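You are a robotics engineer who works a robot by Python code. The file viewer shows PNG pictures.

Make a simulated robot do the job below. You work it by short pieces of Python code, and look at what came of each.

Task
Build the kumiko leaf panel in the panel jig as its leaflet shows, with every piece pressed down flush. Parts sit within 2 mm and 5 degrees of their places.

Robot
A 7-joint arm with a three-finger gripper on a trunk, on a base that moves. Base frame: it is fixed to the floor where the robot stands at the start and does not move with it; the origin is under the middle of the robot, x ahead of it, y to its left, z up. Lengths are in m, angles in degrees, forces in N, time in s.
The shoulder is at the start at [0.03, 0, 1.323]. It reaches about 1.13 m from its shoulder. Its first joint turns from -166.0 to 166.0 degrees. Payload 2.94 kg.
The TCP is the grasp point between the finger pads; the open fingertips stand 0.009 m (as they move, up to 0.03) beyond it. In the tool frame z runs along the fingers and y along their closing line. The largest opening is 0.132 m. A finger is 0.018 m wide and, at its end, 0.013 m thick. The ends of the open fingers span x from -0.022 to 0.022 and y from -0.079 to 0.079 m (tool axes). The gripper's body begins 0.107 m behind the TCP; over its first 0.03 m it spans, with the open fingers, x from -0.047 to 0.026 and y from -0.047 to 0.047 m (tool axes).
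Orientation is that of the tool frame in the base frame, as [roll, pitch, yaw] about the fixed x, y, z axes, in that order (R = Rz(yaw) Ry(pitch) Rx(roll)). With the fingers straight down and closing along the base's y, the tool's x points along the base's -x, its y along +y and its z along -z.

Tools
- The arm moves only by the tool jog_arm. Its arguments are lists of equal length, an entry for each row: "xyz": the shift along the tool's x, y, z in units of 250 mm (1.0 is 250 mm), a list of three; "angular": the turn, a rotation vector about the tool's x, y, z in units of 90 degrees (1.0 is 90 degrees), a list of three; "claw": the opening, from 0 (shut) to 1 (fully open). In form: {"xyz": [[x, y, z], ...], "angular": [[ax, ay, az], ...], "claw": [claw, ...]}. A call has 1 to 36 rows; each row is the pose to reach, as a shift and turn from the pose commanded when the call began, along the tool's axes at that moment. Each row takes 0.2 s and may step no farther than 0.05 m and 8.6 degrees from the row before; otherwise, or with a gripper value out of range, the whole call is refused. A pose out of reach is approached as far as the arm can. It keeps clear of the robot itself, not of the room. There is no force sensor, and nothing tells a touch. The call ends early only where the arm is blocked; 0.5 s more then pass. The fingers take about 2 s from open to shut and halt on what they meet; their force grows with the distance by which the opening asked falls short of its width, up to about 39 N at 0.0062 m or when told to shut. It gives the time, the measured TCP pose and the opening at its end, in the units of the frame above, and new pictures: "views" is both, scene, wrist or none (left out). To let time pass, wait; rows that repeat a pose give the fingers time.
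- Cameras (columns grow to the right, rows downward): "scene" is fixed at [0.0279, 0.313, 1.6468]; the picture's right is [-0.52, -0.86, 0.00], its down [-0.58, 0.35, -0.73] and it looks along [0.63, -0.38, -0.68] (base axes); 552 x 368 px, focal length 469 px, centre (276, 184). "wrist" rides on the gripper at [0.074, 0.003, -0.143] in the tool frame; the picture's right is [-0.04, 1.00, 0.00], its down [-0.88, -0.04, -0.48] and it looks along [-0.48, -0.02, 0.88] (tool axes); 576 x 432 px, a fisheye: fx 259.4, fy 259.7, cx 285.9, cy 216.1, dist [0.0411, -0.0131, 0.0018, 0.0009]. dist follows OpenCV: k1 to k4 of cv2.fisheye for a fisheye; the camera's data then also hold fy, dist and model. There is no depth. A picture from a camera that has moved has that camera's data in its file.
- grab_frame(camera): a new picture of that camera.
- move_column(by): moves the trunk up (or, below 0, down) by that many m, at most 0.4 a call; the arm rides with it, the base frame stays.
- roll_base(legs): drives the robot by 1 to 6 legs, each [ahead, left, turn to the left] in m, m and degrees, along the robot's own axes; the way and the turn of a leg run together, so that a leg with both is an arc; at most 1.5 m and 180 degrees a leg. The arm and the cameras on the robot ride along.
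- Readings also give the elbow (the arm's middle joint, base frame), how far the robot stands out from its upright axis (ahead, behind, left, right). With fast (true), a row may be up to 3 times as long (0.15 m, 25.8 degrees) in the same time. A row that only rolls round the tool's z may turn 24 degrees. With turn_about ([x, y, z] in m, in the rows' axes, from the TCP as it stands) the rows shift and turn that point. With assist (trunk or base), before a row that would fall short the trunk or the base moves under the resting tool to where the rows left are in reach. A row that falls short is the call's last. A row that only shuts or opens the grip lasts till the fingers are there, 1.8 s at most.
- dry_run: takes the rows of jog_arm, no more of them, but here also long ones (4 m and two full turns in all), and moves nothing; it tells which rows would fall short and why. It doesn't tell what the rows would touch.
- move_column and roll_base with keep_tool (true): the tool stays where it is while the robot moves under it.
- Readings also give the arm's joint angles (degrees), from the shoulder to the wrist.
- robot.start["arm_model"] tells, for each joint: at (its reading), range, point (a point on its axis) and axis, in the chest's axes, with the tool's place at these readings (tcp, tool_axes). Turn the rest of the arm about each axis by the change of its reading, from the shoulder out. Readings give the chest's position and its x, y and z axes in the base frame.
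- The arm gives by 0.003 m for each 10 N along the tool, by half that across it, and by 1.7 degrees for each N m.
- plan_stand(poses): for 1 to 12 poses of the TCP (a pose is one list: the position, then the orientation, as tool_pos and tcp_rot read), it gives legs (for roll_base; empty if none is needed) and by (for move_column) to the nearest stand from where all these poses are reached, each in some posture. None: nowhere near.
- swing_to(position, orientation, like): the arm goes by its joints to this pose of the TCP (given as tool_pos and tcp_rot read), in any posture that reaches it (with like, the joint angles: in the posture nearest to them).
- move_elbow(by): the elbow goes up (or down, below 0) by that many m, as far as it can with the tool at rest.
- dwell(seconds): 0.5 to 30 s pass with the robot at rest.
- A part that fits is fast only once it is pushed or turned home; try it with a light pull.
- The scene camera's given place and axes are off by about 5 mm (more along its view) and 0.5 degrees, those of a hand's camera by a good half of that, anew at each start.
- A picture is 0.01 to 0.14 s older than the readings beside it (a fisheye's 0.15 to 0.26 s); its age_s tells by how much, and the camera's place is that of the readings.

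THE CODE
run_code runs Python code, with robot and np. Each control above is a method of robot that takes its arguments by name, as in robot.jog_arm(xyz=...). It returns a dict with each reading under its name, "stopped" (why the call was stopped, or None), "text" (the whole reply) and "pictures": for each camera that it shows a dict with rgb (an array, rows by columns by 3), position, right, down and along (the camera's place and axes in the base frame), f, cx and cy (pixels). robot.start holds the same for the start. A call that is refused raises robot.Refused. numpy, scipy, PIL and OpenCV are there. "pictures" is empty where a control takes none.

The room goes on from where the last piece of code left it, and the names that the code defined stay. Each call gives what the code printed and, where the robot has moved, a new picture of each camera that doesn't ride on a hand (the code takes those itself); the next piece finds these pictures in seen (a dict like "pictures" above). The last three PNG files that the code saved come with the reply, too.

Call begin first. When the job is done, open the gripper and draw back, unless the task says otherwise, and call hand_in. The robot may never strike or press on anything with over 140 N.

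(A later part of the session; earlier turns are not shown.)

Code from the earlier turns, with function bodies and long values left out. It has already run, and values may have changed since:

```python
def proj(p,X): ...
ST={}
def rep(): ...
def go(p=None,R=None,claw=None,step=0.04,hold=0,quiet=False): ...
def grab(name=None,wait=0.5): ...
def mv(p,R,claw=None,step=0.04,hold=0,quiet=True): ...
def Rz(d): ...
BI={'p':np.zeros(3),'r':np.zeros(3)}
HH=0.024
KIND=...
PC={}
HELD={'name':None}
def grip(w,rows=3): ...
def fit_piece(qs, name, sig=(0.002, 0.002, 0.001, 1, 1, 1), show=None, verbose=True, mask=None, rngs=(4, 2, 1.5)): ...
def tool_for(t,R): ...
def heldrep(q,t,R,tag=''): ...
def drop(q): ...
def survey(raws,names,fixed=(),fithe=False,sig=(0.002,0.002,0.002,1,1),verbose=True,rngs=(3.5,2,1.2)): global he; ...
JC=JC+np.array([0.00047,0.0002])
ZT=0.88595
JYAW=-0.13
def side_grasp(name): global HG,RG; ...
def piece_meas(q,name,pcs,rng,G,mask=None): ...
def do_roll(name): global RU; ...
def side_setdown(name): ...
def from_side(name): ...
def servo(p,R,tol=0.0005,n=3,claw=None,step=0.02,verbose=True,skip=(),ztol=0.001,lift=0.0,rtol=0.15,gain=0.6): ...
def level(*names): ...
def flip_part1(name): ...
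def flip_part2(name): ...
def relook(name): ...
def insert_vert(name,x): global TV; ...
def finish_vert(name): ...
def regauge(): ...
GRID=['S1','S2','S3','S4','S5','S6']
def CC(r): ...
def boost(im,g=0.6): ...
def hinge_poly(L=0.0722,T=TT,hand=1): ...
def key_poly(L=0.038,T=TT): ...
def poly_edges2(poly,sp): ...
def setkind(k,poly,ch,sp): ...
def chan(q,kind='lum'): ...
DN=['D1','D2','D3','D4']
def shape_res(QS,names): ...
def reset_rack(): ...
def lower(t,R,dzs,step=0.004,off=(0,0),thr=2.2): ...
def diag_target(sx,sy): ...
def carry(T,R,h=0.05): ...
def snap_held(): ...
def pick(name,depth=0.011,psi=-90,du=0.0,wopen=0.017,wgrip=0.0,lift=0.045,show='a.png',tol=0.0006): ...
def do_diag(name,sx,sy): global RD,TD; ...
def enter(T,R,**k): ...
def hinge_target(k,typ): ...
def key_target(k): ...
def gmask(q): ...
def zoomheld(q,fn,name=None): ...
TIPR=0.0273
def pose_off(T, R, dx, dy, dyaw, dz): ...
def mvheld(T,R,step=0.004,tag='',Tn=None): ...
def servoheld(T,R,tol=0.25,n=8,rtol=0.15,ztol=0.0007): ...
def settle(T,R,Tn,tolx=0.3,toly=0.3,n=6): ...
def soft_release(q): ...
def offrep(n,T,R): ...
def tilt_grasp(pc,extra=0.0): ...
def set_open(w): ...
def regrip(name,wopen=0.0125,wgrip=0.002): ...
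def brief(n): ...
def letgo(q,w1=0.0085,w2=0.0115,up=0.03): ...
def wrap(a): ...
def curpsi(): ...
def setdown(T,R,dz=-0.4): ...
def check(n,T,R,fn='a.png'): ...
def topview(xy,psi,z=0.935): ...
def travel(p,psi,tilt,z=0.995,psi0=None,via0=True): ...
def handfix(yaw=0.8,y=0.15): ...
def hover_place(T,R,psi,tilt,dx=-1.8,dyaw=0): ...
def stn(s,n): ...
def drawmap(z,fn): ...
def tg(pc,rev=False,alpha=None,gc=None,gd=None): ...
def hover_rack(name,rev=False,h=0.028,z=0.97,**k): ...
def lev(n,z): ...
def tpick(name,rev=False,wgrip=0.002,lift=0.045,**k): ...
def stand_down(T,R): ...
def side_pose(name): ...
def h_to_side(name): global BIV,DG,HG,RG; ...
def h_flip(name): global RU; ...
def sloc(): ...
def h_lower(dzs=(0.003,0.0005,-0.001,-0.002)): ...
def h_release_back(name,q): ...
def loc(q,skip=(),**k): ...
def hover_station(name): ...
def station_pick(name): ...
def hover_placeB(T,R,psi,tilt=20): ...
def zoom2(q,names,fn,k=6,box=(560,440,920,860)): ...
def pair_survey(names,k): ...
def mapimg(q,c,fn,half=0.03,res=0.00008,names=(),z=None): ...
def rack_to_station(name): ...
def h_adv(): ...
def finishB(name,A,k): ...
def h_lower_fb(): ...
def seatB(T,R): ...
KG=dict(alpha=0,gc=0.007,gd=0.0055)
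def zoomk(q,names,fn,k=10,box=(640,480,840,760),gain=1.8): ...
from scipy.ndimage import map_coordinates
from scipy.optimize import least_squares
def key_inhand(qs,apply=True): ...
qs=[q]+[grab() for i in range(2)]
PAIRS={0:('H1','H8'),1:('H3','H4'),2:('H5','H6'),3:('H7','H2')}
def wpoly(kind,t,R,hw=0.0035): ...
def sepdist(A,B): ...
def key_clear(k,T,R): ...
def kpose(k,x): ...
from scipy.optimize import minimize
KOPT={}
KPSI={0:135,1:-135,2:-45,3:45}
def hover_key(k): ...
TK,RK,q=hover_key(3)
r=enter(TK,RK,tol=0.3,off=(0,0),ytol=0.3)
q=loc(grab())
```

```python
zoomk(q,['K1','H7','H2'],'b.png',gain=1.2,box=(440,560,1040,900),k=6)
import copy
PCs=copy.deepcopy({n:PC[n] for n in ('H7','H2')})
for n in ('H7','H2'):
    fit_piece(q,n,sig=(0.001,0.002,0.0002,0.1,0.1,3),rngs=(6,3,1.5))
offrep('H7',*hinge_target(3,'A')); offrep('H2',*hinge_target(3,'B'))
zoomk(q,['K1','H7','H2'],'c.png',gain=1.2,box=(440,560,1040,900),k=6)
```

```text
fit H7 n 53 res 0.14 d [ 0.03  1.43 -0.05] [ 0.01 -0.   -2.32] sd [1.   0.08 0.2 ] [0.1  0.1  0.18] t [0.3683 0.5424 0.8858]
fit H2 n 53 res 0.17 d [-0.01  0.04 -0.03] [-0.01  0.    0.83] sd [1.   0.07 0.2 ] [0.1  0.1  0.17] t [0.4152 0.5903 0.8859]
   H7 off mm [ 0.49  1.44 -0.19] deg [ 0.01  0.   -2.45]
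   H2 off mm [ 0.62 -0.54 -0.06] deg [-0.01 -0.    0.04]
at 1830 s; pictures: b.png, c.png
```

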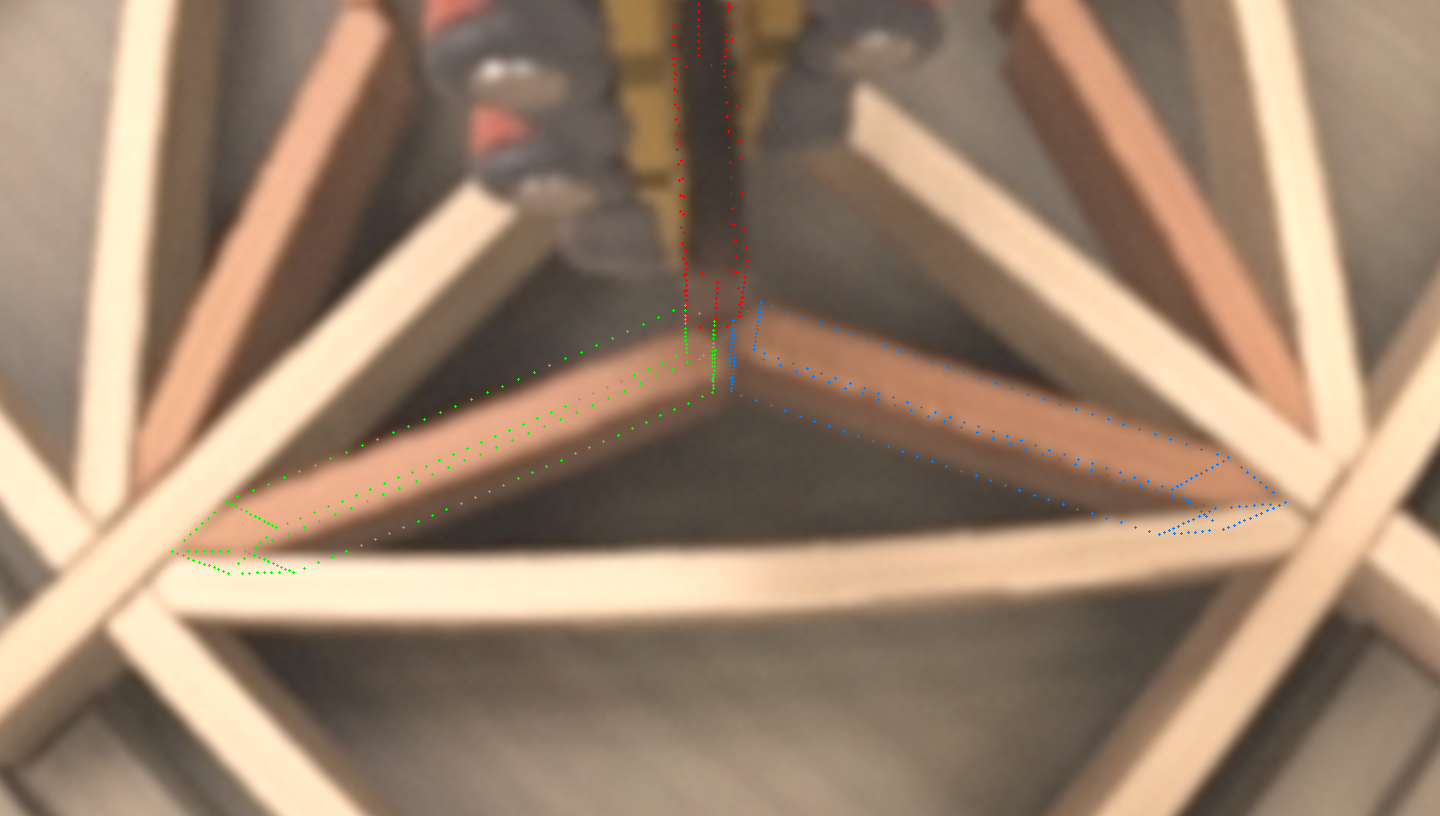

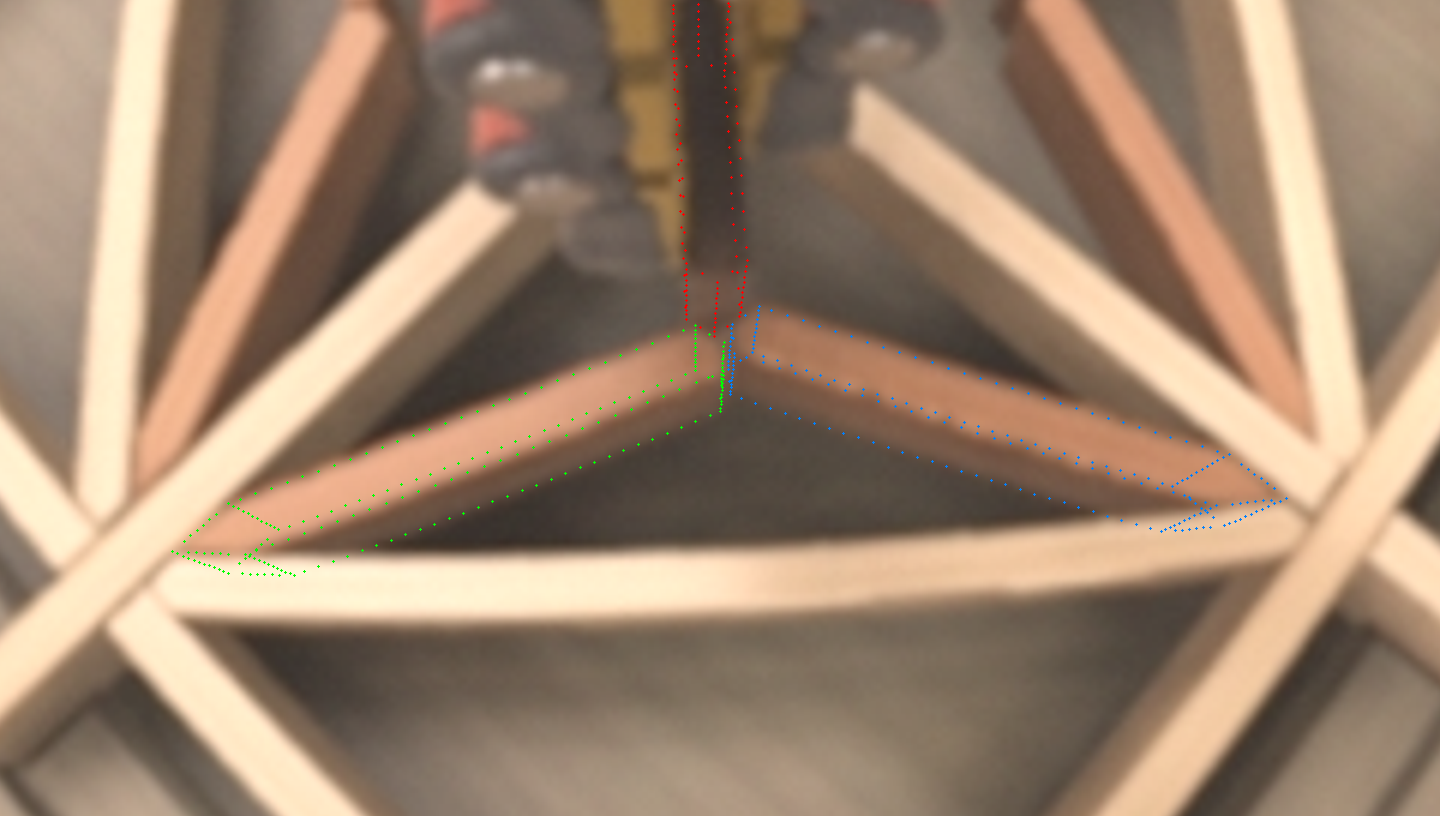

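```python
TK,RK=key_target(3)
def kmove(dx,dy,dz,tag=''):
    q,e,er=mvheld(TK+RK@np.array([dx,dy,dz])/1000,RK,Tn=(TK,RK),tag=tag)
    return q,e
q,e=kmove(0.4,-0.2,14)
q,e=kmove(0.4,-0.1,7.0)
zoomk(q,['K1','H7','H2'],'b.png',gain=1.3,box=(600,480,880,800),k=8)
```

```text
piece off mm [-0.51  0.98 14.92] deg [ 0.34 -0.1   0.14] w 0.0069 res 0.31
 piece off mm [0.19 0.25 7.83] deg [ 0.38 -0.08  0.16] w 0.0069 res 0.31
at 1832 s; pictures: scene, b.png
```

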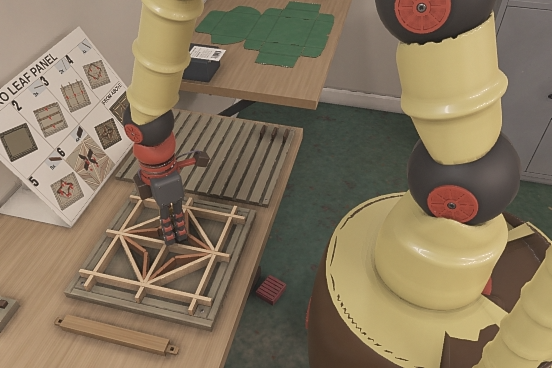

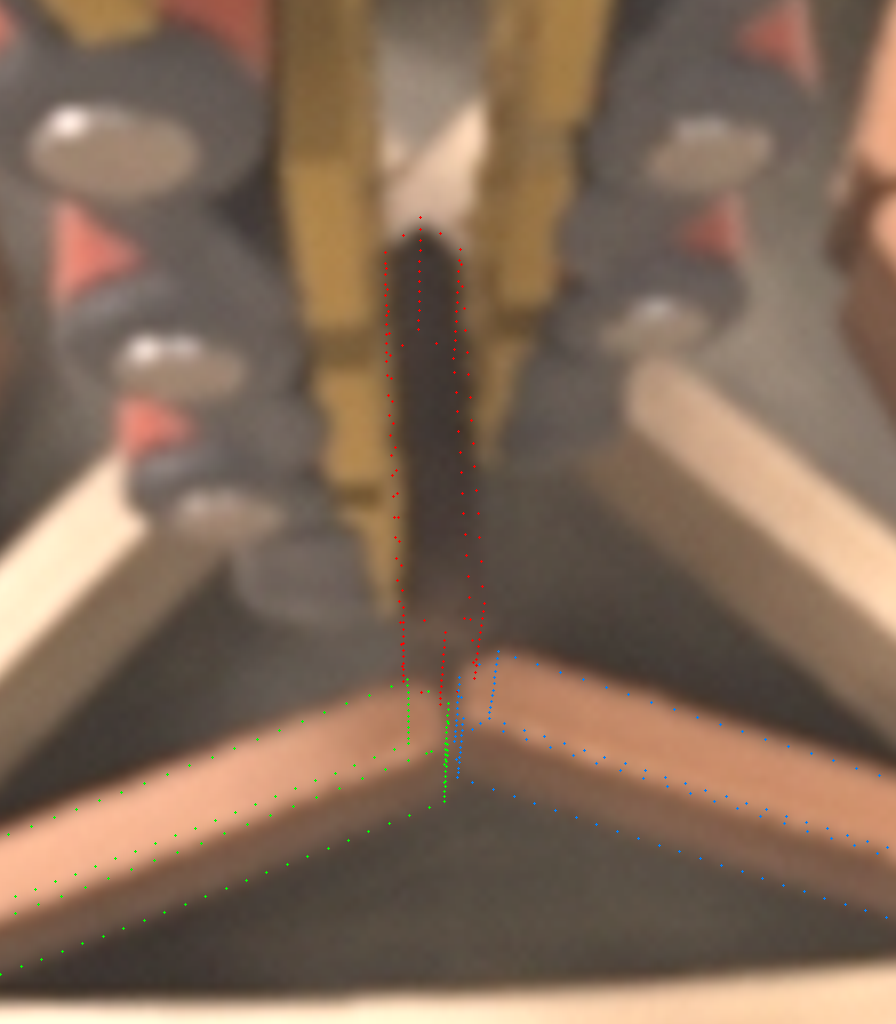

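```python
go(ST['p']+[0,0,-0.0017],ST['R'],quiet=True)
q=loc(grab(),sp=0.001); e,er=heldrep(q,TK,RK)
def key_letgo(q):
    n=HELD['name']; drop(q); PC[n]['loose']=True; lev(n,ZT)
    grip(0.0085); q=loc(grab(wait=0.6)); print('w',q['w'])
    zoomk(q,[n],'b.png',gain=1.3,box=(600,480,880,800),k=8)
    set_open(0.017)
    go(ST['p']+[0,0,0.012],ST['R'],step=0.006,quiet=True)
    return n
def quad_survey(k,key,fn='a.png',zsig=0.001):
    a=ST['p']-BI['p']; mv([a[0],a[1],0.945],ST['R'])
    Tk,Rk=key_target(k)
    I=Tk-Rk[:,0]*0.012
    ps=curpsi()
    p2=ps+70 if ps<0 else ps-70
    raws=[topview(I,ps),topview(I,p2)]
    Q=survey(raws,list(PAIRS[k])+[key],fixed=GRID+DN,sig=(0.002,0.002,0.0002,0.1,2),verbose=False)
    offrep(PAIRS[k][0],*hinge_target(k,'A')); offrep(PAIRS[k][1],*hinge_target(k,'B')); offrep(key,Tk,Rk)
    mapimg(Q[0],I,fn,half=0.04,res=0.0001,names=list(PAIRS[k])+[key])
    mapimg(Q[1],I,'c.png',half=0.04,res=0.0001)
    return Q
key_letgo(q)
Q=quad_survey(3,'K1')
```

```text
piece off mm [0.03 0.42 5.99] deg [ 0.37 -0.07  0.15] w 0.0069 res 0.31
w 0.0083
   H7 off mm [ 0.82  1.2  -0.21] deg [ 0.01  0.   -1.95]
   H2 off mm [ 0.75 -0.35 -0.09] deg [-0.01 -0.   -0.38]
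   K1 off mm [ 0.24  0.21 -0.03] deg [-0.    0.   -0.91]
at 1843 s; pictures: scene, b.png, a.png, c.png
```

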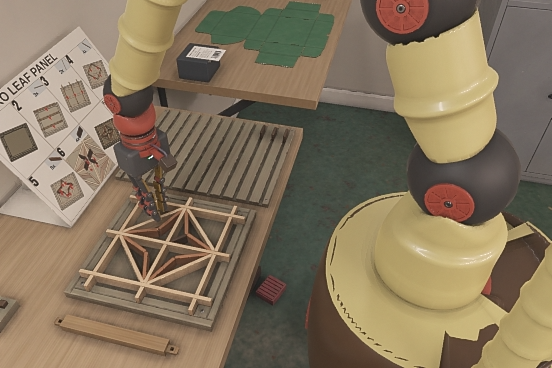

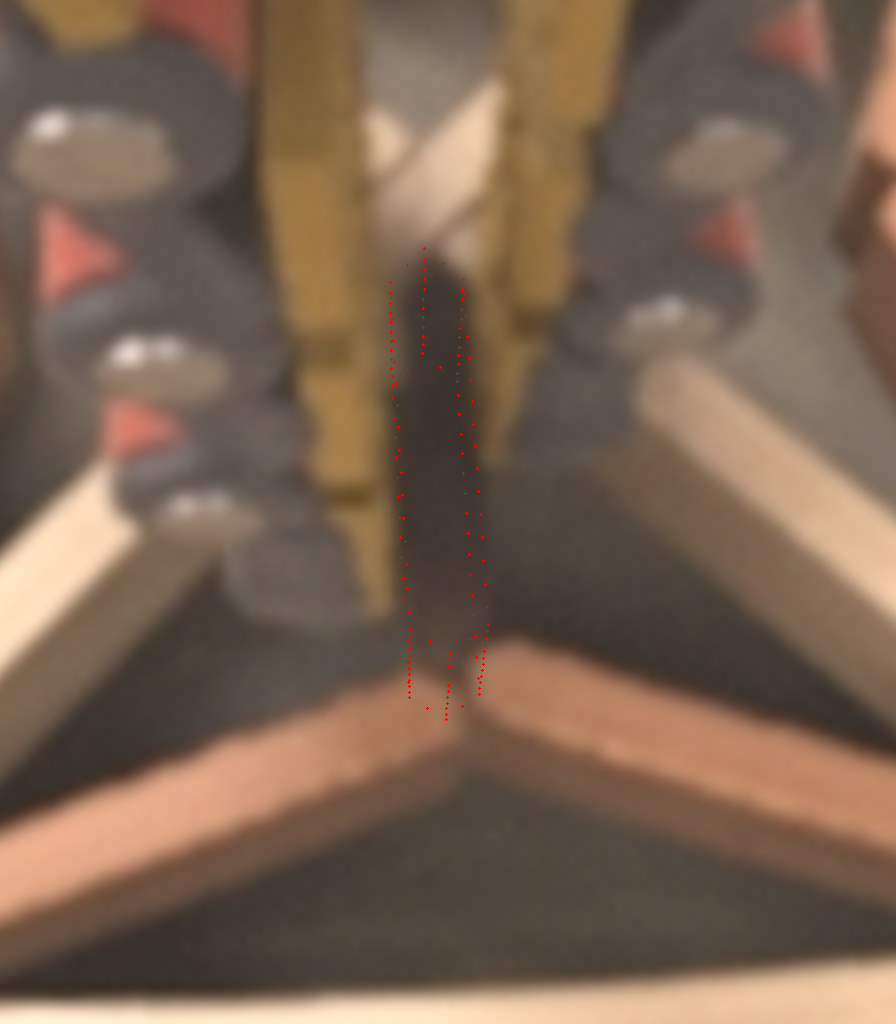

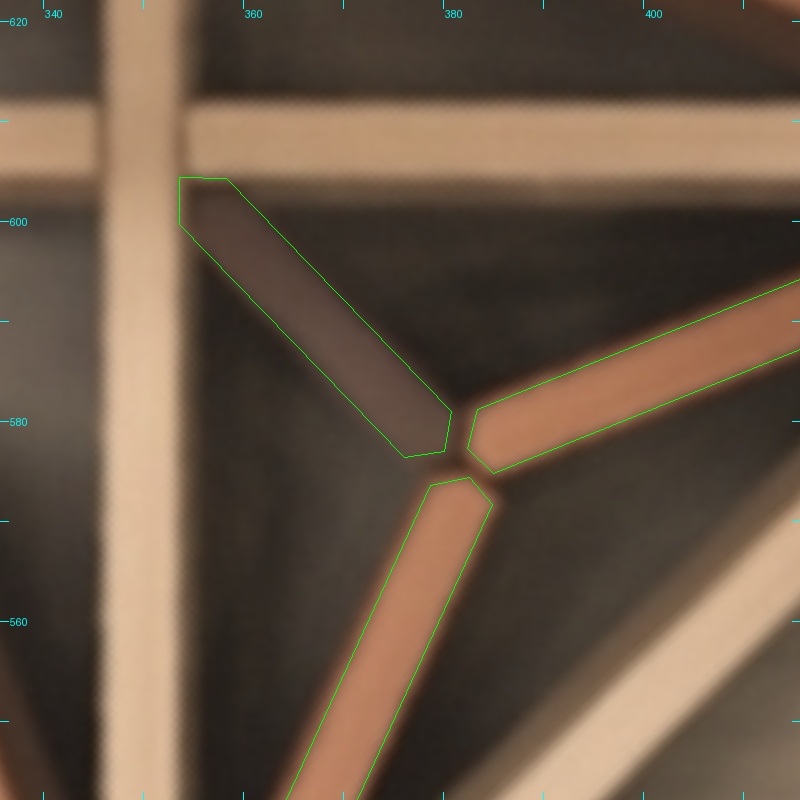

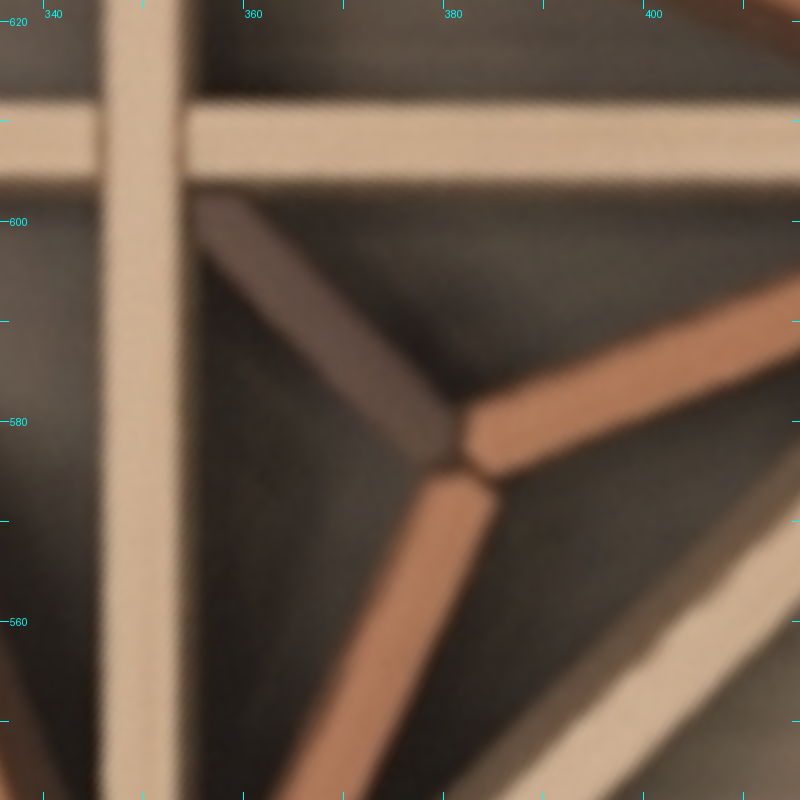

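```python
def key_pick(name):
    q=hover_rack(name,rev=False,h=0.022,z=0.97,**KG)
    q=tpick(name,rev=False,wgrip=0.0,lift=0.04,**KG)
    go(ST['p']+[0,0.016,0],ST['R'],quiet=True)
    q=loc(grab())
    qs=[q]+[grab() for i in range(2)]
    x=key_inhand(qs)
    zoomk(q,[name],'b.png',gain=1.5,box=(660,500,820,760),k=12); print(HELD['t'])
    return q
q=key_pick('K2')
```

```text
joints [52.9, 35.7, 25.5, 76.1, 0.2, 42.5, 37.2]
  servo 0 [-0.96  2.05  0.27] [ 0.01 -0.11  0.23] n 111 res 0.44 yawbias 0.14
  servo 1 [ 0.14  1.55 -0.69] [ 0.02 -0.12  0.13] n 116 res 0.45 yawbias 0.14
  servo 2 [-0.01 -0.   -0.1 ] [-0.05 -0.16  0.15] n 114 res 0.37 yawbias 0.14
above (array([0.0001, 0.0001, 0.0007]), array([-0.0313, -0.0315,  0.2211])) 0.0159
at (array([-0.    ,  0.0004,  0.0003]), array([-0.1091, -0.0035,  0.2003])) n 92
closed (array([-0.0005,  0.0008,  0.0005]), array([-0.0544, -0.0562,  0.193 ])) n 64 w 0.0069
HELD pre [0.007  0.0002 0.0215]
HELD post [0.0075 0.0002 0.0213]
w 0.0069 0.0069
key in hand dx 1.07 dy -0.11 yaw -0.38 grow 0.16 dz -0.87 res by edge [np.float64(0.19), np.float64(0.25), np.float64(0.0), np.float64(0.39), np.float64(-0.35), np.float64(-0.35), np.float64(-0.15)]
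[0.0062 0.0001 0.0223]
at 1862 s; pictures: scene, a.png, b.png
```

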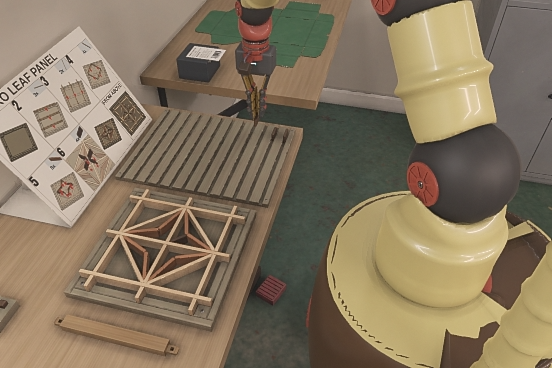

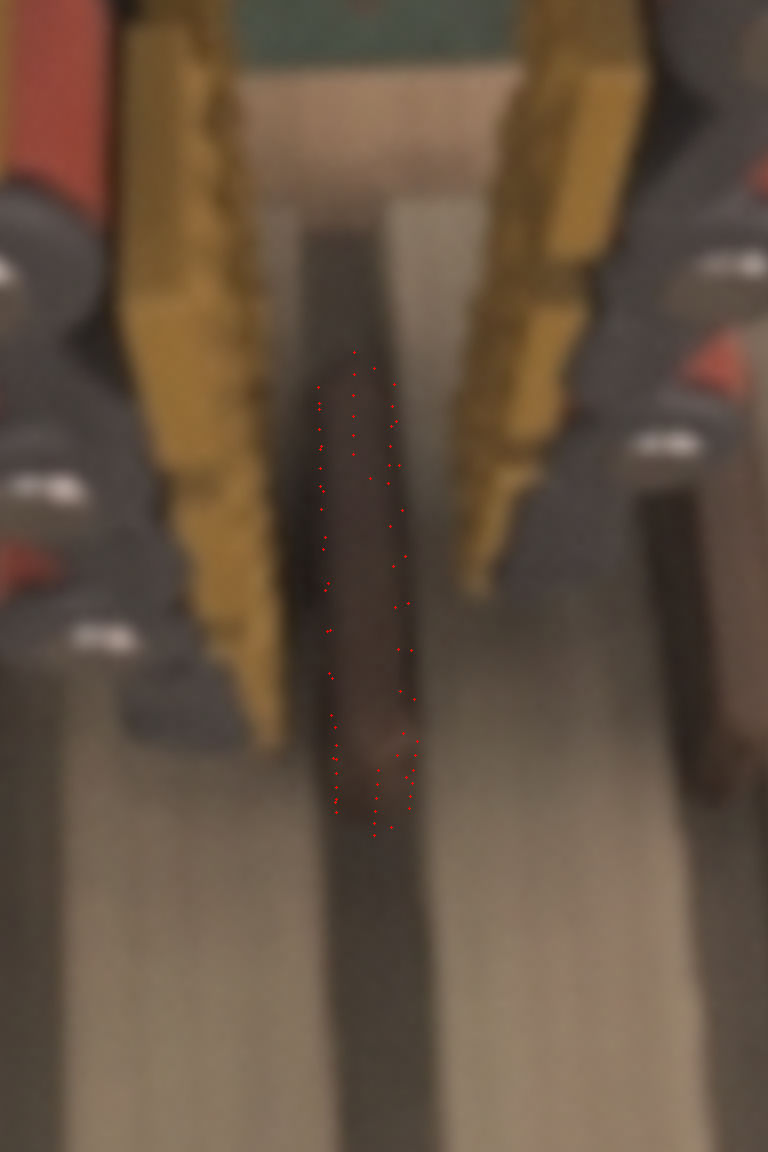

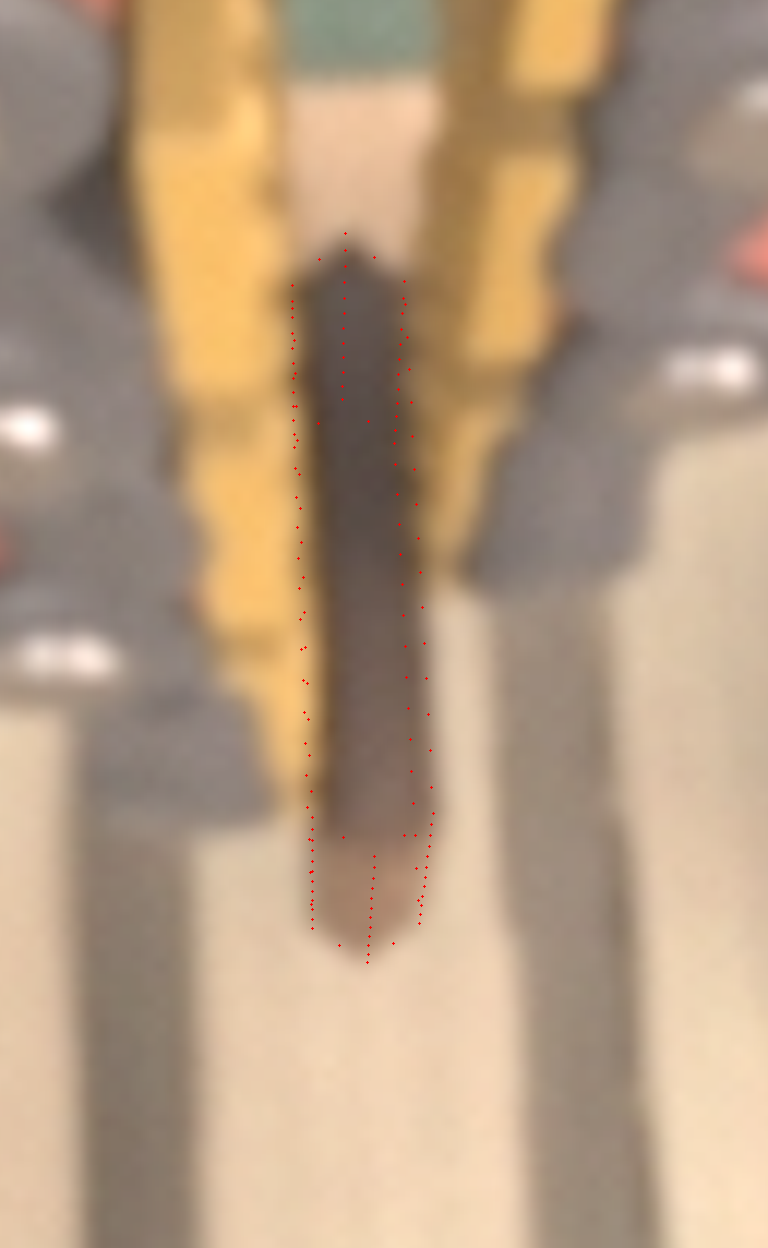

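```python
print(HELD['name'],HELD['t']); rep()
def hover_key(k,dx=-0.35):
    x=KOPT[k].copy(); x[0]=max(x[0],dx)
    T,R=kpose(k,x)
    p,Rg=tool_for(T,R)
    travel(p,KPSI[k],0,z=0.975)
    q=servoheld(T+[0,0,0.032],R,tol=0.7,n=3,rtol=0.3,ztol=0.001)
    q=loc(grab()); heldrep(q,T,R); rep()
    return T,R,q
def key_enter(T,R,tries=5):
    for i in range(tries):
        q=servoheld(T+[0,0,0.0254],R,tol=0.25,n=8,rtol=0.3,ztol=0.0006)
        q=loc(grab()); e,er=heldrep(q,T,R,'hover')
        q,e,er=mvheld(T+[0,0,0.0215],R,Tn=(T,R),tag='in')
        if e[2]<22.7: return True,q
        go(ST['p']+[0,0,0.004],ST['R'],quiet=True)
    return False,q
Te,Re,q=hover_key(0)
ok,q=key_enter(Te,Re); print(ok)
zoomk(q,['K2','H1','H8'],'b.png',gain=1.3,box=(600,480,880,800),k=8)
```

```text
K2 [0.0062 0.0001 0.0223]
t 1862.4 p [0.7929 0.5364 0.9431] err mm [ 2.5 -0.7  3.1] rot err [ 0.    0.2  -0.42] w 0.0069 q [51.7, 39.1, 25.7, 73.5, 0.2, 41.6, 38.4]
joints [11.1, 16.7, 35.1, 98.0, 0.1, 30.1, -146.1]
 piece off mm [-0.08 -1.05 31.31] deg [-0.25 -0.01 -0.03] w 0.0069 res 0.28
t 1875.1 p [0.363  0.623  0.9402] err mm [1.6 0.7 1.6] rot err [ 0.1   0.32 -0.  ] w 0.0069 q [11.2, 19.8, 36.9, 96.7, 0.6, 26.2, -147.0]
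hover piece off mm [ 0.23  0.08 25.34] deg [-0.25 -0.02 -0.04] w 0.0069 res 0.29
in piece off mm [ 0.17  0.24 21.82] deg [-0.3   0.02 -0.04] w 0.0069 res 0.29
True
at 1885 s; pictures: scene, b.png
```

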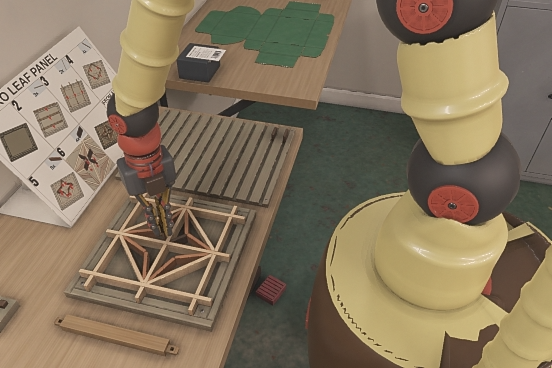

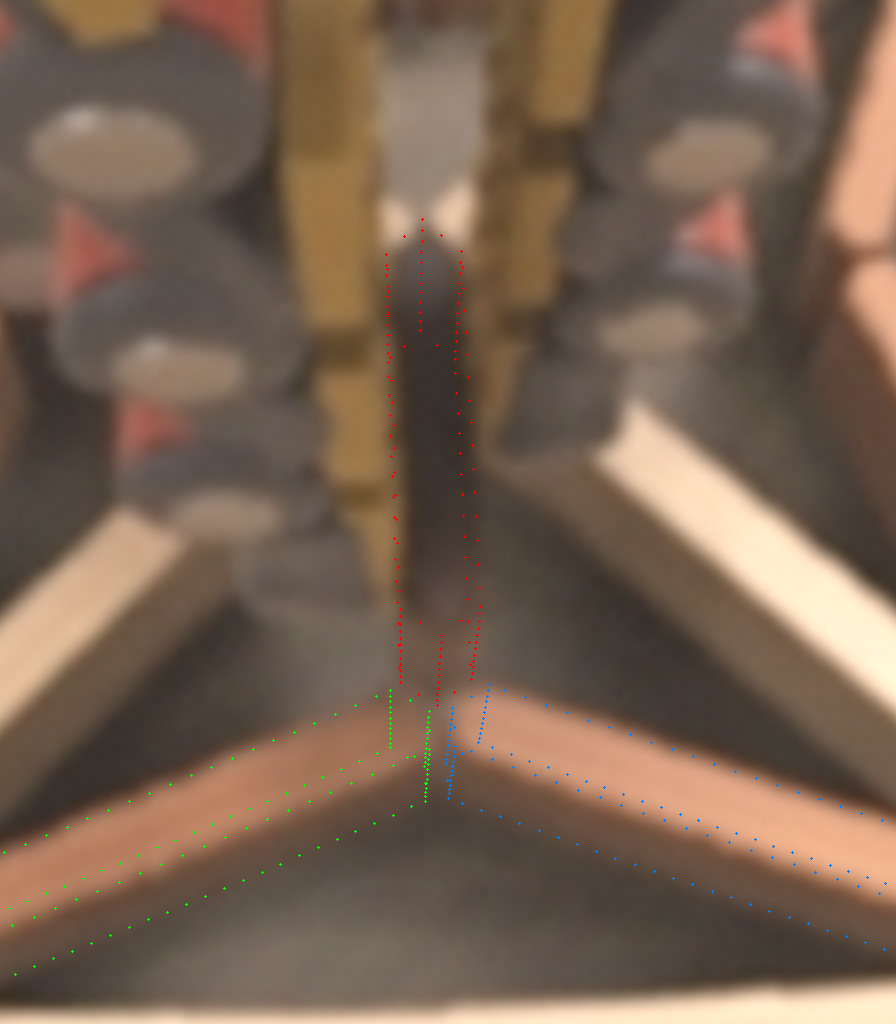

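```python
def key_down(k):
    global TK,RK
    TK,RK=key_target(k)
    x=KOPT[k].copy(); x[0]=0.25
    T,R=kpose(k,x)
    depth=(TIPR-HELD['t'][2])*1000
    q,e,er=mvheld(T+[0,0,(depth+1.2)/1000],R,Tn=(TK,RK),tag='down')
    if e[2]>depth+2.2 and e[2]<depth+3.5:
        go(ST['p']+[0,0,-(e[2]-depth-1.0)/1000],ST['R'],quiet=True)
        q=loc(grab(),sp=0.001); e,er=heldrep(q,TK,RK)
    return q,e,depth
q,e,depth=key_down(0)
if e[2]<depth+2.3:
    key_letgo(q); Q=quad_survey(0,'K2')
```

```text
down piece off mm [-0.53 -0.28  6.68] deg [-0.27 -0.06 -0.05] w 0.0069 res 0.30
w 0.0079
   H1 off mm [ 0.53  0.08 -0.27] deg [ 0.   -0.01 -0.41]
   H8 off mm [ 0.85 -0.37 -0.04] deg [-0.   -0.   -0.32]
   K2 off mm [ 1.16  0.7  -0.03] deg [ 0.    0.   -1.72]
at 1896 s; pictures: scene, b.png, a.png, c.png
```

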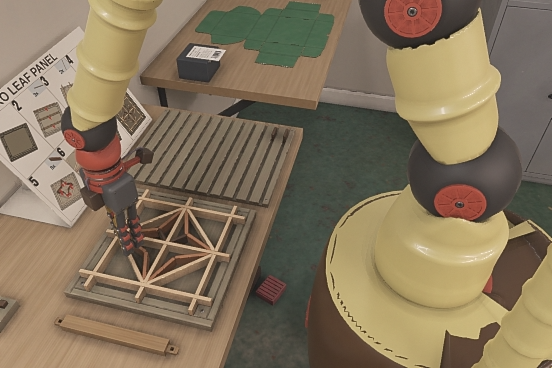

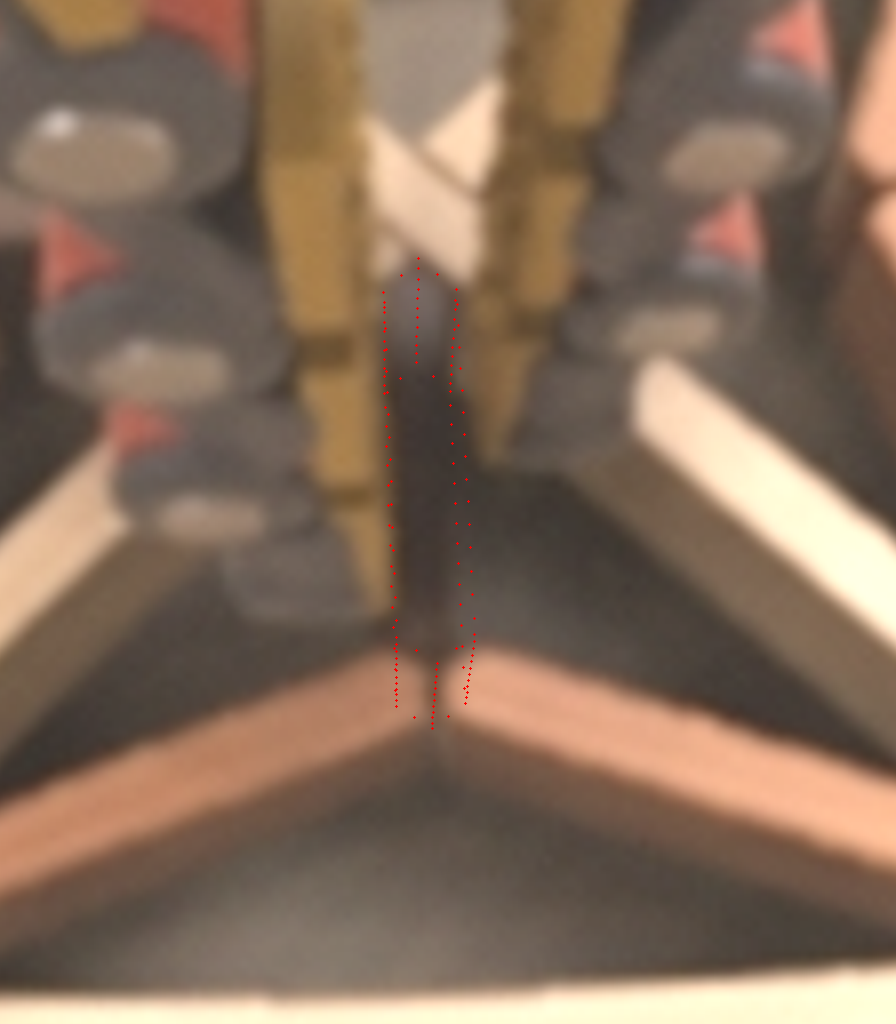

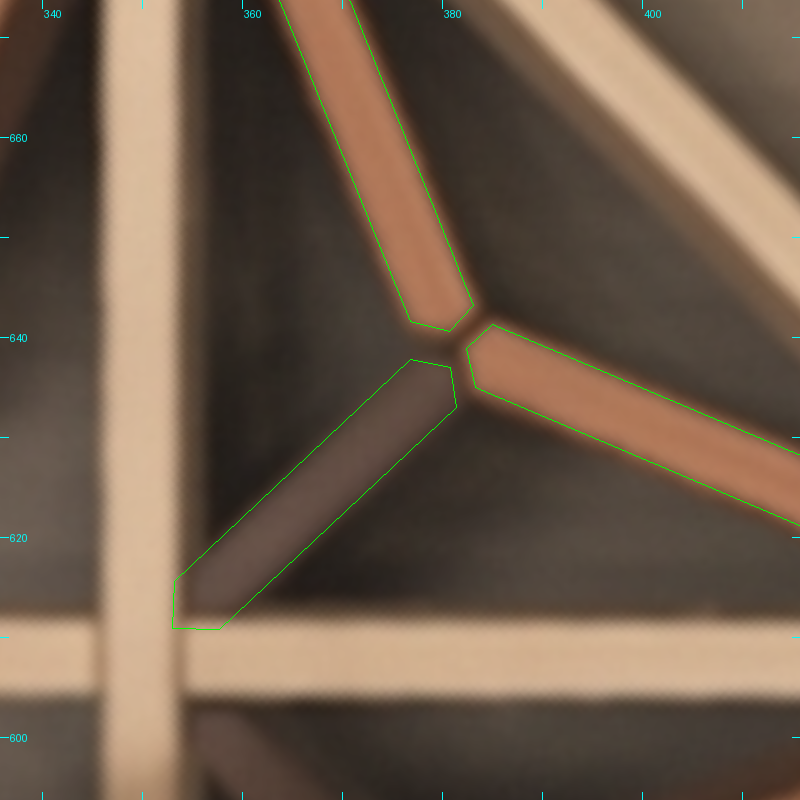

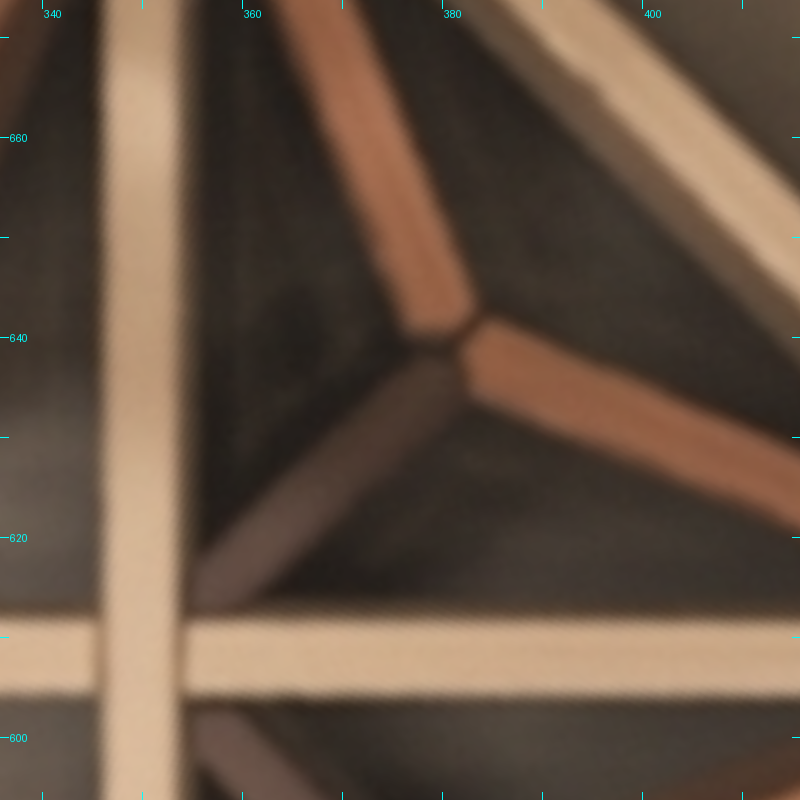

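```python
q=key_pick('K3')
import shutil; shutil.copy('b.png','c.png')
Te,Re,q=hover_key(1)
ok,q=key_enter(Te,Re); print(ok)
zoomk(q,['K3','H3','H4'],'b.png',gain=1.3,box=(600,480,880,800),k=8)
```

```text
joints [55.1, 32.8, 28.6, 77.7, 0.2, 40.9, 34.7]
  servo 0 [-0.99  1.36 -1.18] [ 0.02 -0.25 -0.18] n 69 res 0.39 yawbias 0.14
  servo 1 [-1.49  0.64  0.32] [ 0.12 -0.17 -0.11] n 69 res 0.37 yawbias 0.14
  servo 2 [-0.03  0.02 -0.22] [ 0.17 -0.29 -0.12] n 66 res 0.41 yawbias 0.14
above (array([-0.0004,  0.0005,  0.0001]), array([ 0.066 , -0.19  , -0.1258])) 0.0159
at (array([ 0.0002, -0.0004,  0.0006]), array([ 0.0509, -0.253 , -0.1915])) n 52
closed (array([-0.0001, -0.0004, -0.0003]), array([ 0.1247, -0.2648,  0.2962])) n 14 w 0.0066
HELD pre [0.0067 0.0002 0.0212]
HELD post [0.0069 0.0002 0.0222]
w 0.0074 0.0069
key in hand dx 0.07 dy -0.22 yaw 0.25 grow -0.03 dz -0.44 res by edge [np.float64(0.17), np.float64(0.05), np.float64(0.09), np.float64(0.12), np.float64(-0.11), np.float64(-0.17), np.float64(-0.15)]
[ 0.0068 -0.      0.0221]
joints [8.1, 16.1, 36.8, 97.5, 0.3, 29.5, 126.6]
 piece off mm [-0.21  0.36 32.02] deg [-0.04 -0.02 -0.17] w 0.0069 res 0.21
t 1928.6 p [0.3376 0.6222 0.9413] err mm [2. 1. 2.] rot err [ 0.03  0.02 -0.2 ] w 0.0069 q [8.4, 19.1, 38.5, 96.3, 0.6, 25.7, 127.5]
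hover piece off mm [ 0.27  0.02 25.24] deg [-0.03  0.03 -0.17] w 0.0069 res 0.20
in piece off mm [ 0.2  -0.03 21.64] deg [-0.02  0.03 -0.16] w 0.0069 res 0.21
True
at 1933 s; pictures: scene, a.png, c.png, b.png
```

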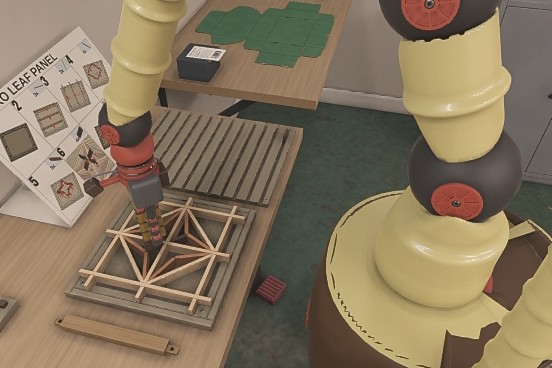

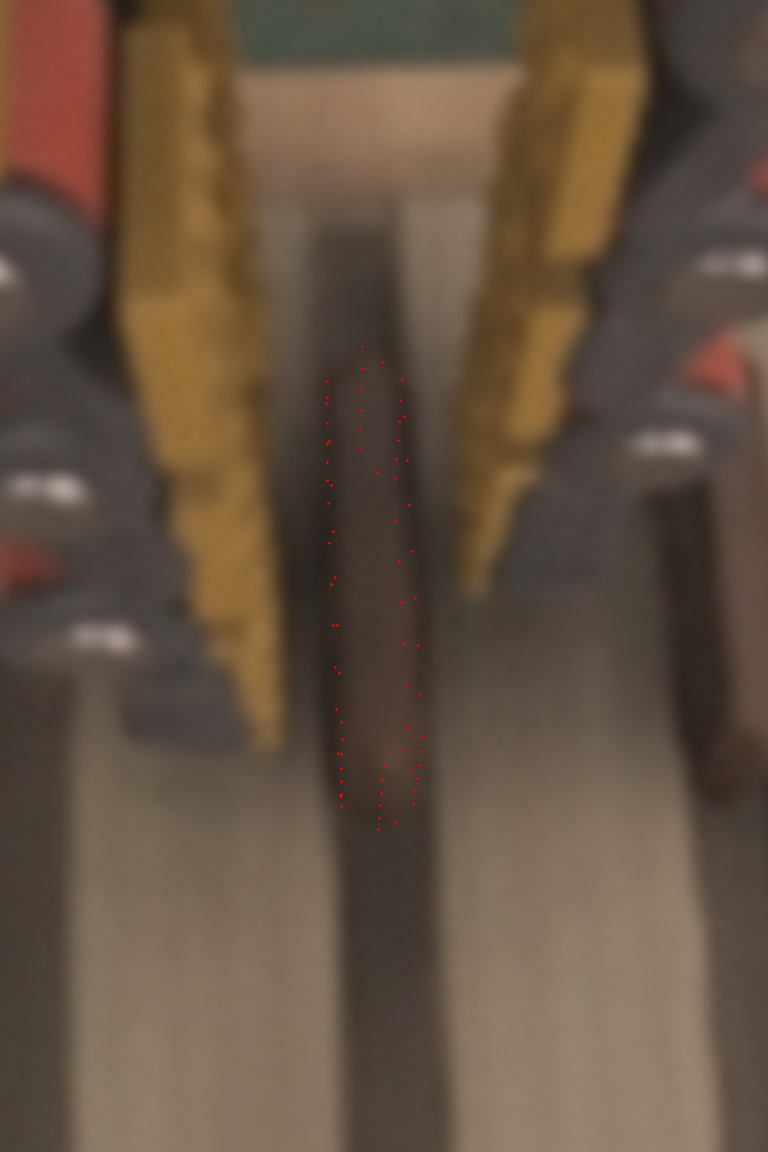

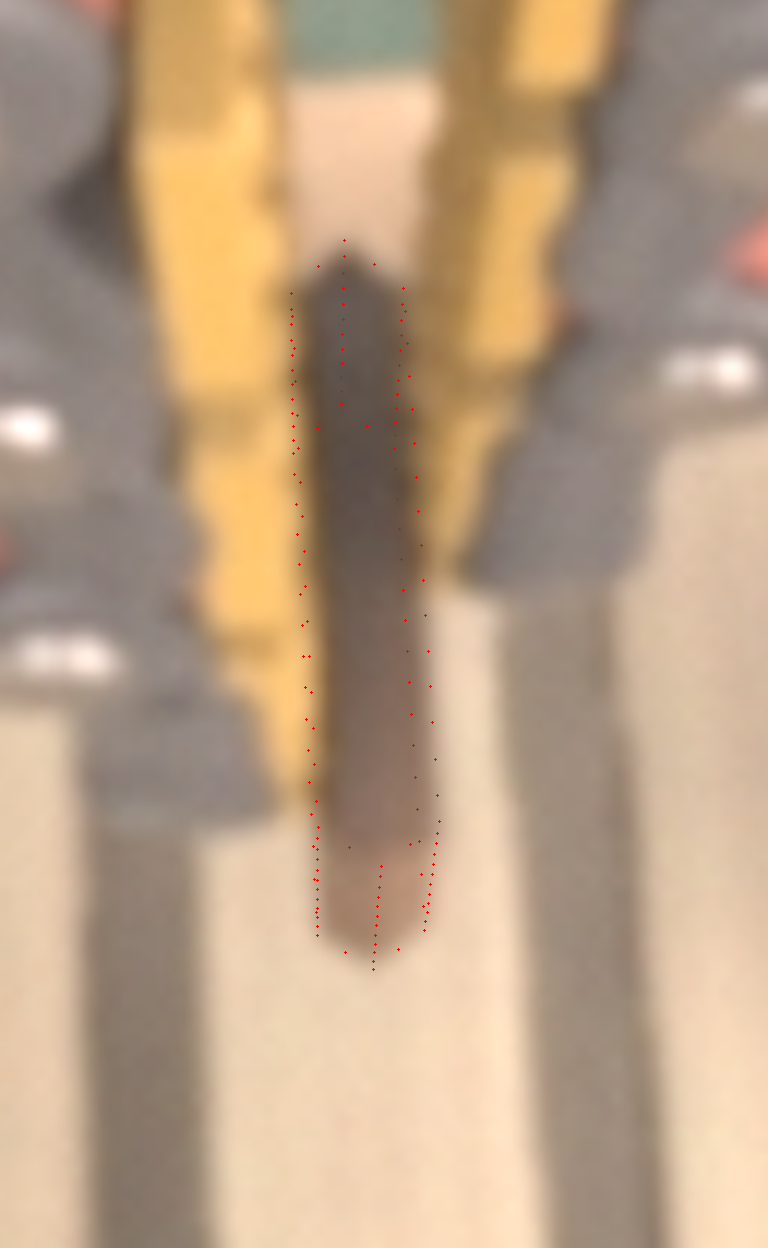

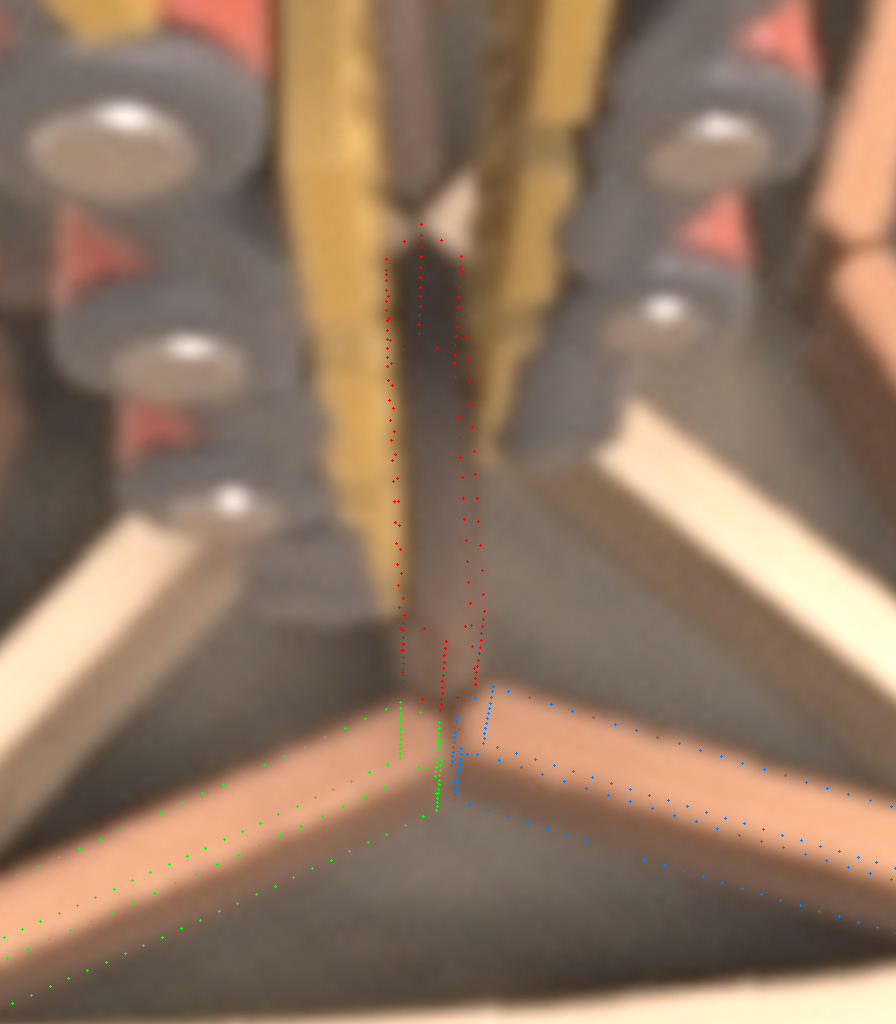

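```python
q,e,depth=key_down(1)
if e[2]<depth+2.3:
    key_letgo(q); Q=quad_survey(1,'K3')
```

```text
down piece off mm [-0.44  0.2   6.47] deg [ 0.01  0.05 -1.12] w 0.0069 res 0.22
w 0.008
   H3 off mm [ 0.62  0.56 -0.34] deg [ 0.   -0.   -0.36]
   H4 off mm [ 0.11  0.08 -0.08] deg [ 0.   -0.    0.22]
   K3 off mm [-0.46  0.01 -0.02] deg [ 0.    0.   -1.32]
at 1943 s; pictures: scene, b.png, a.png, c.png
```

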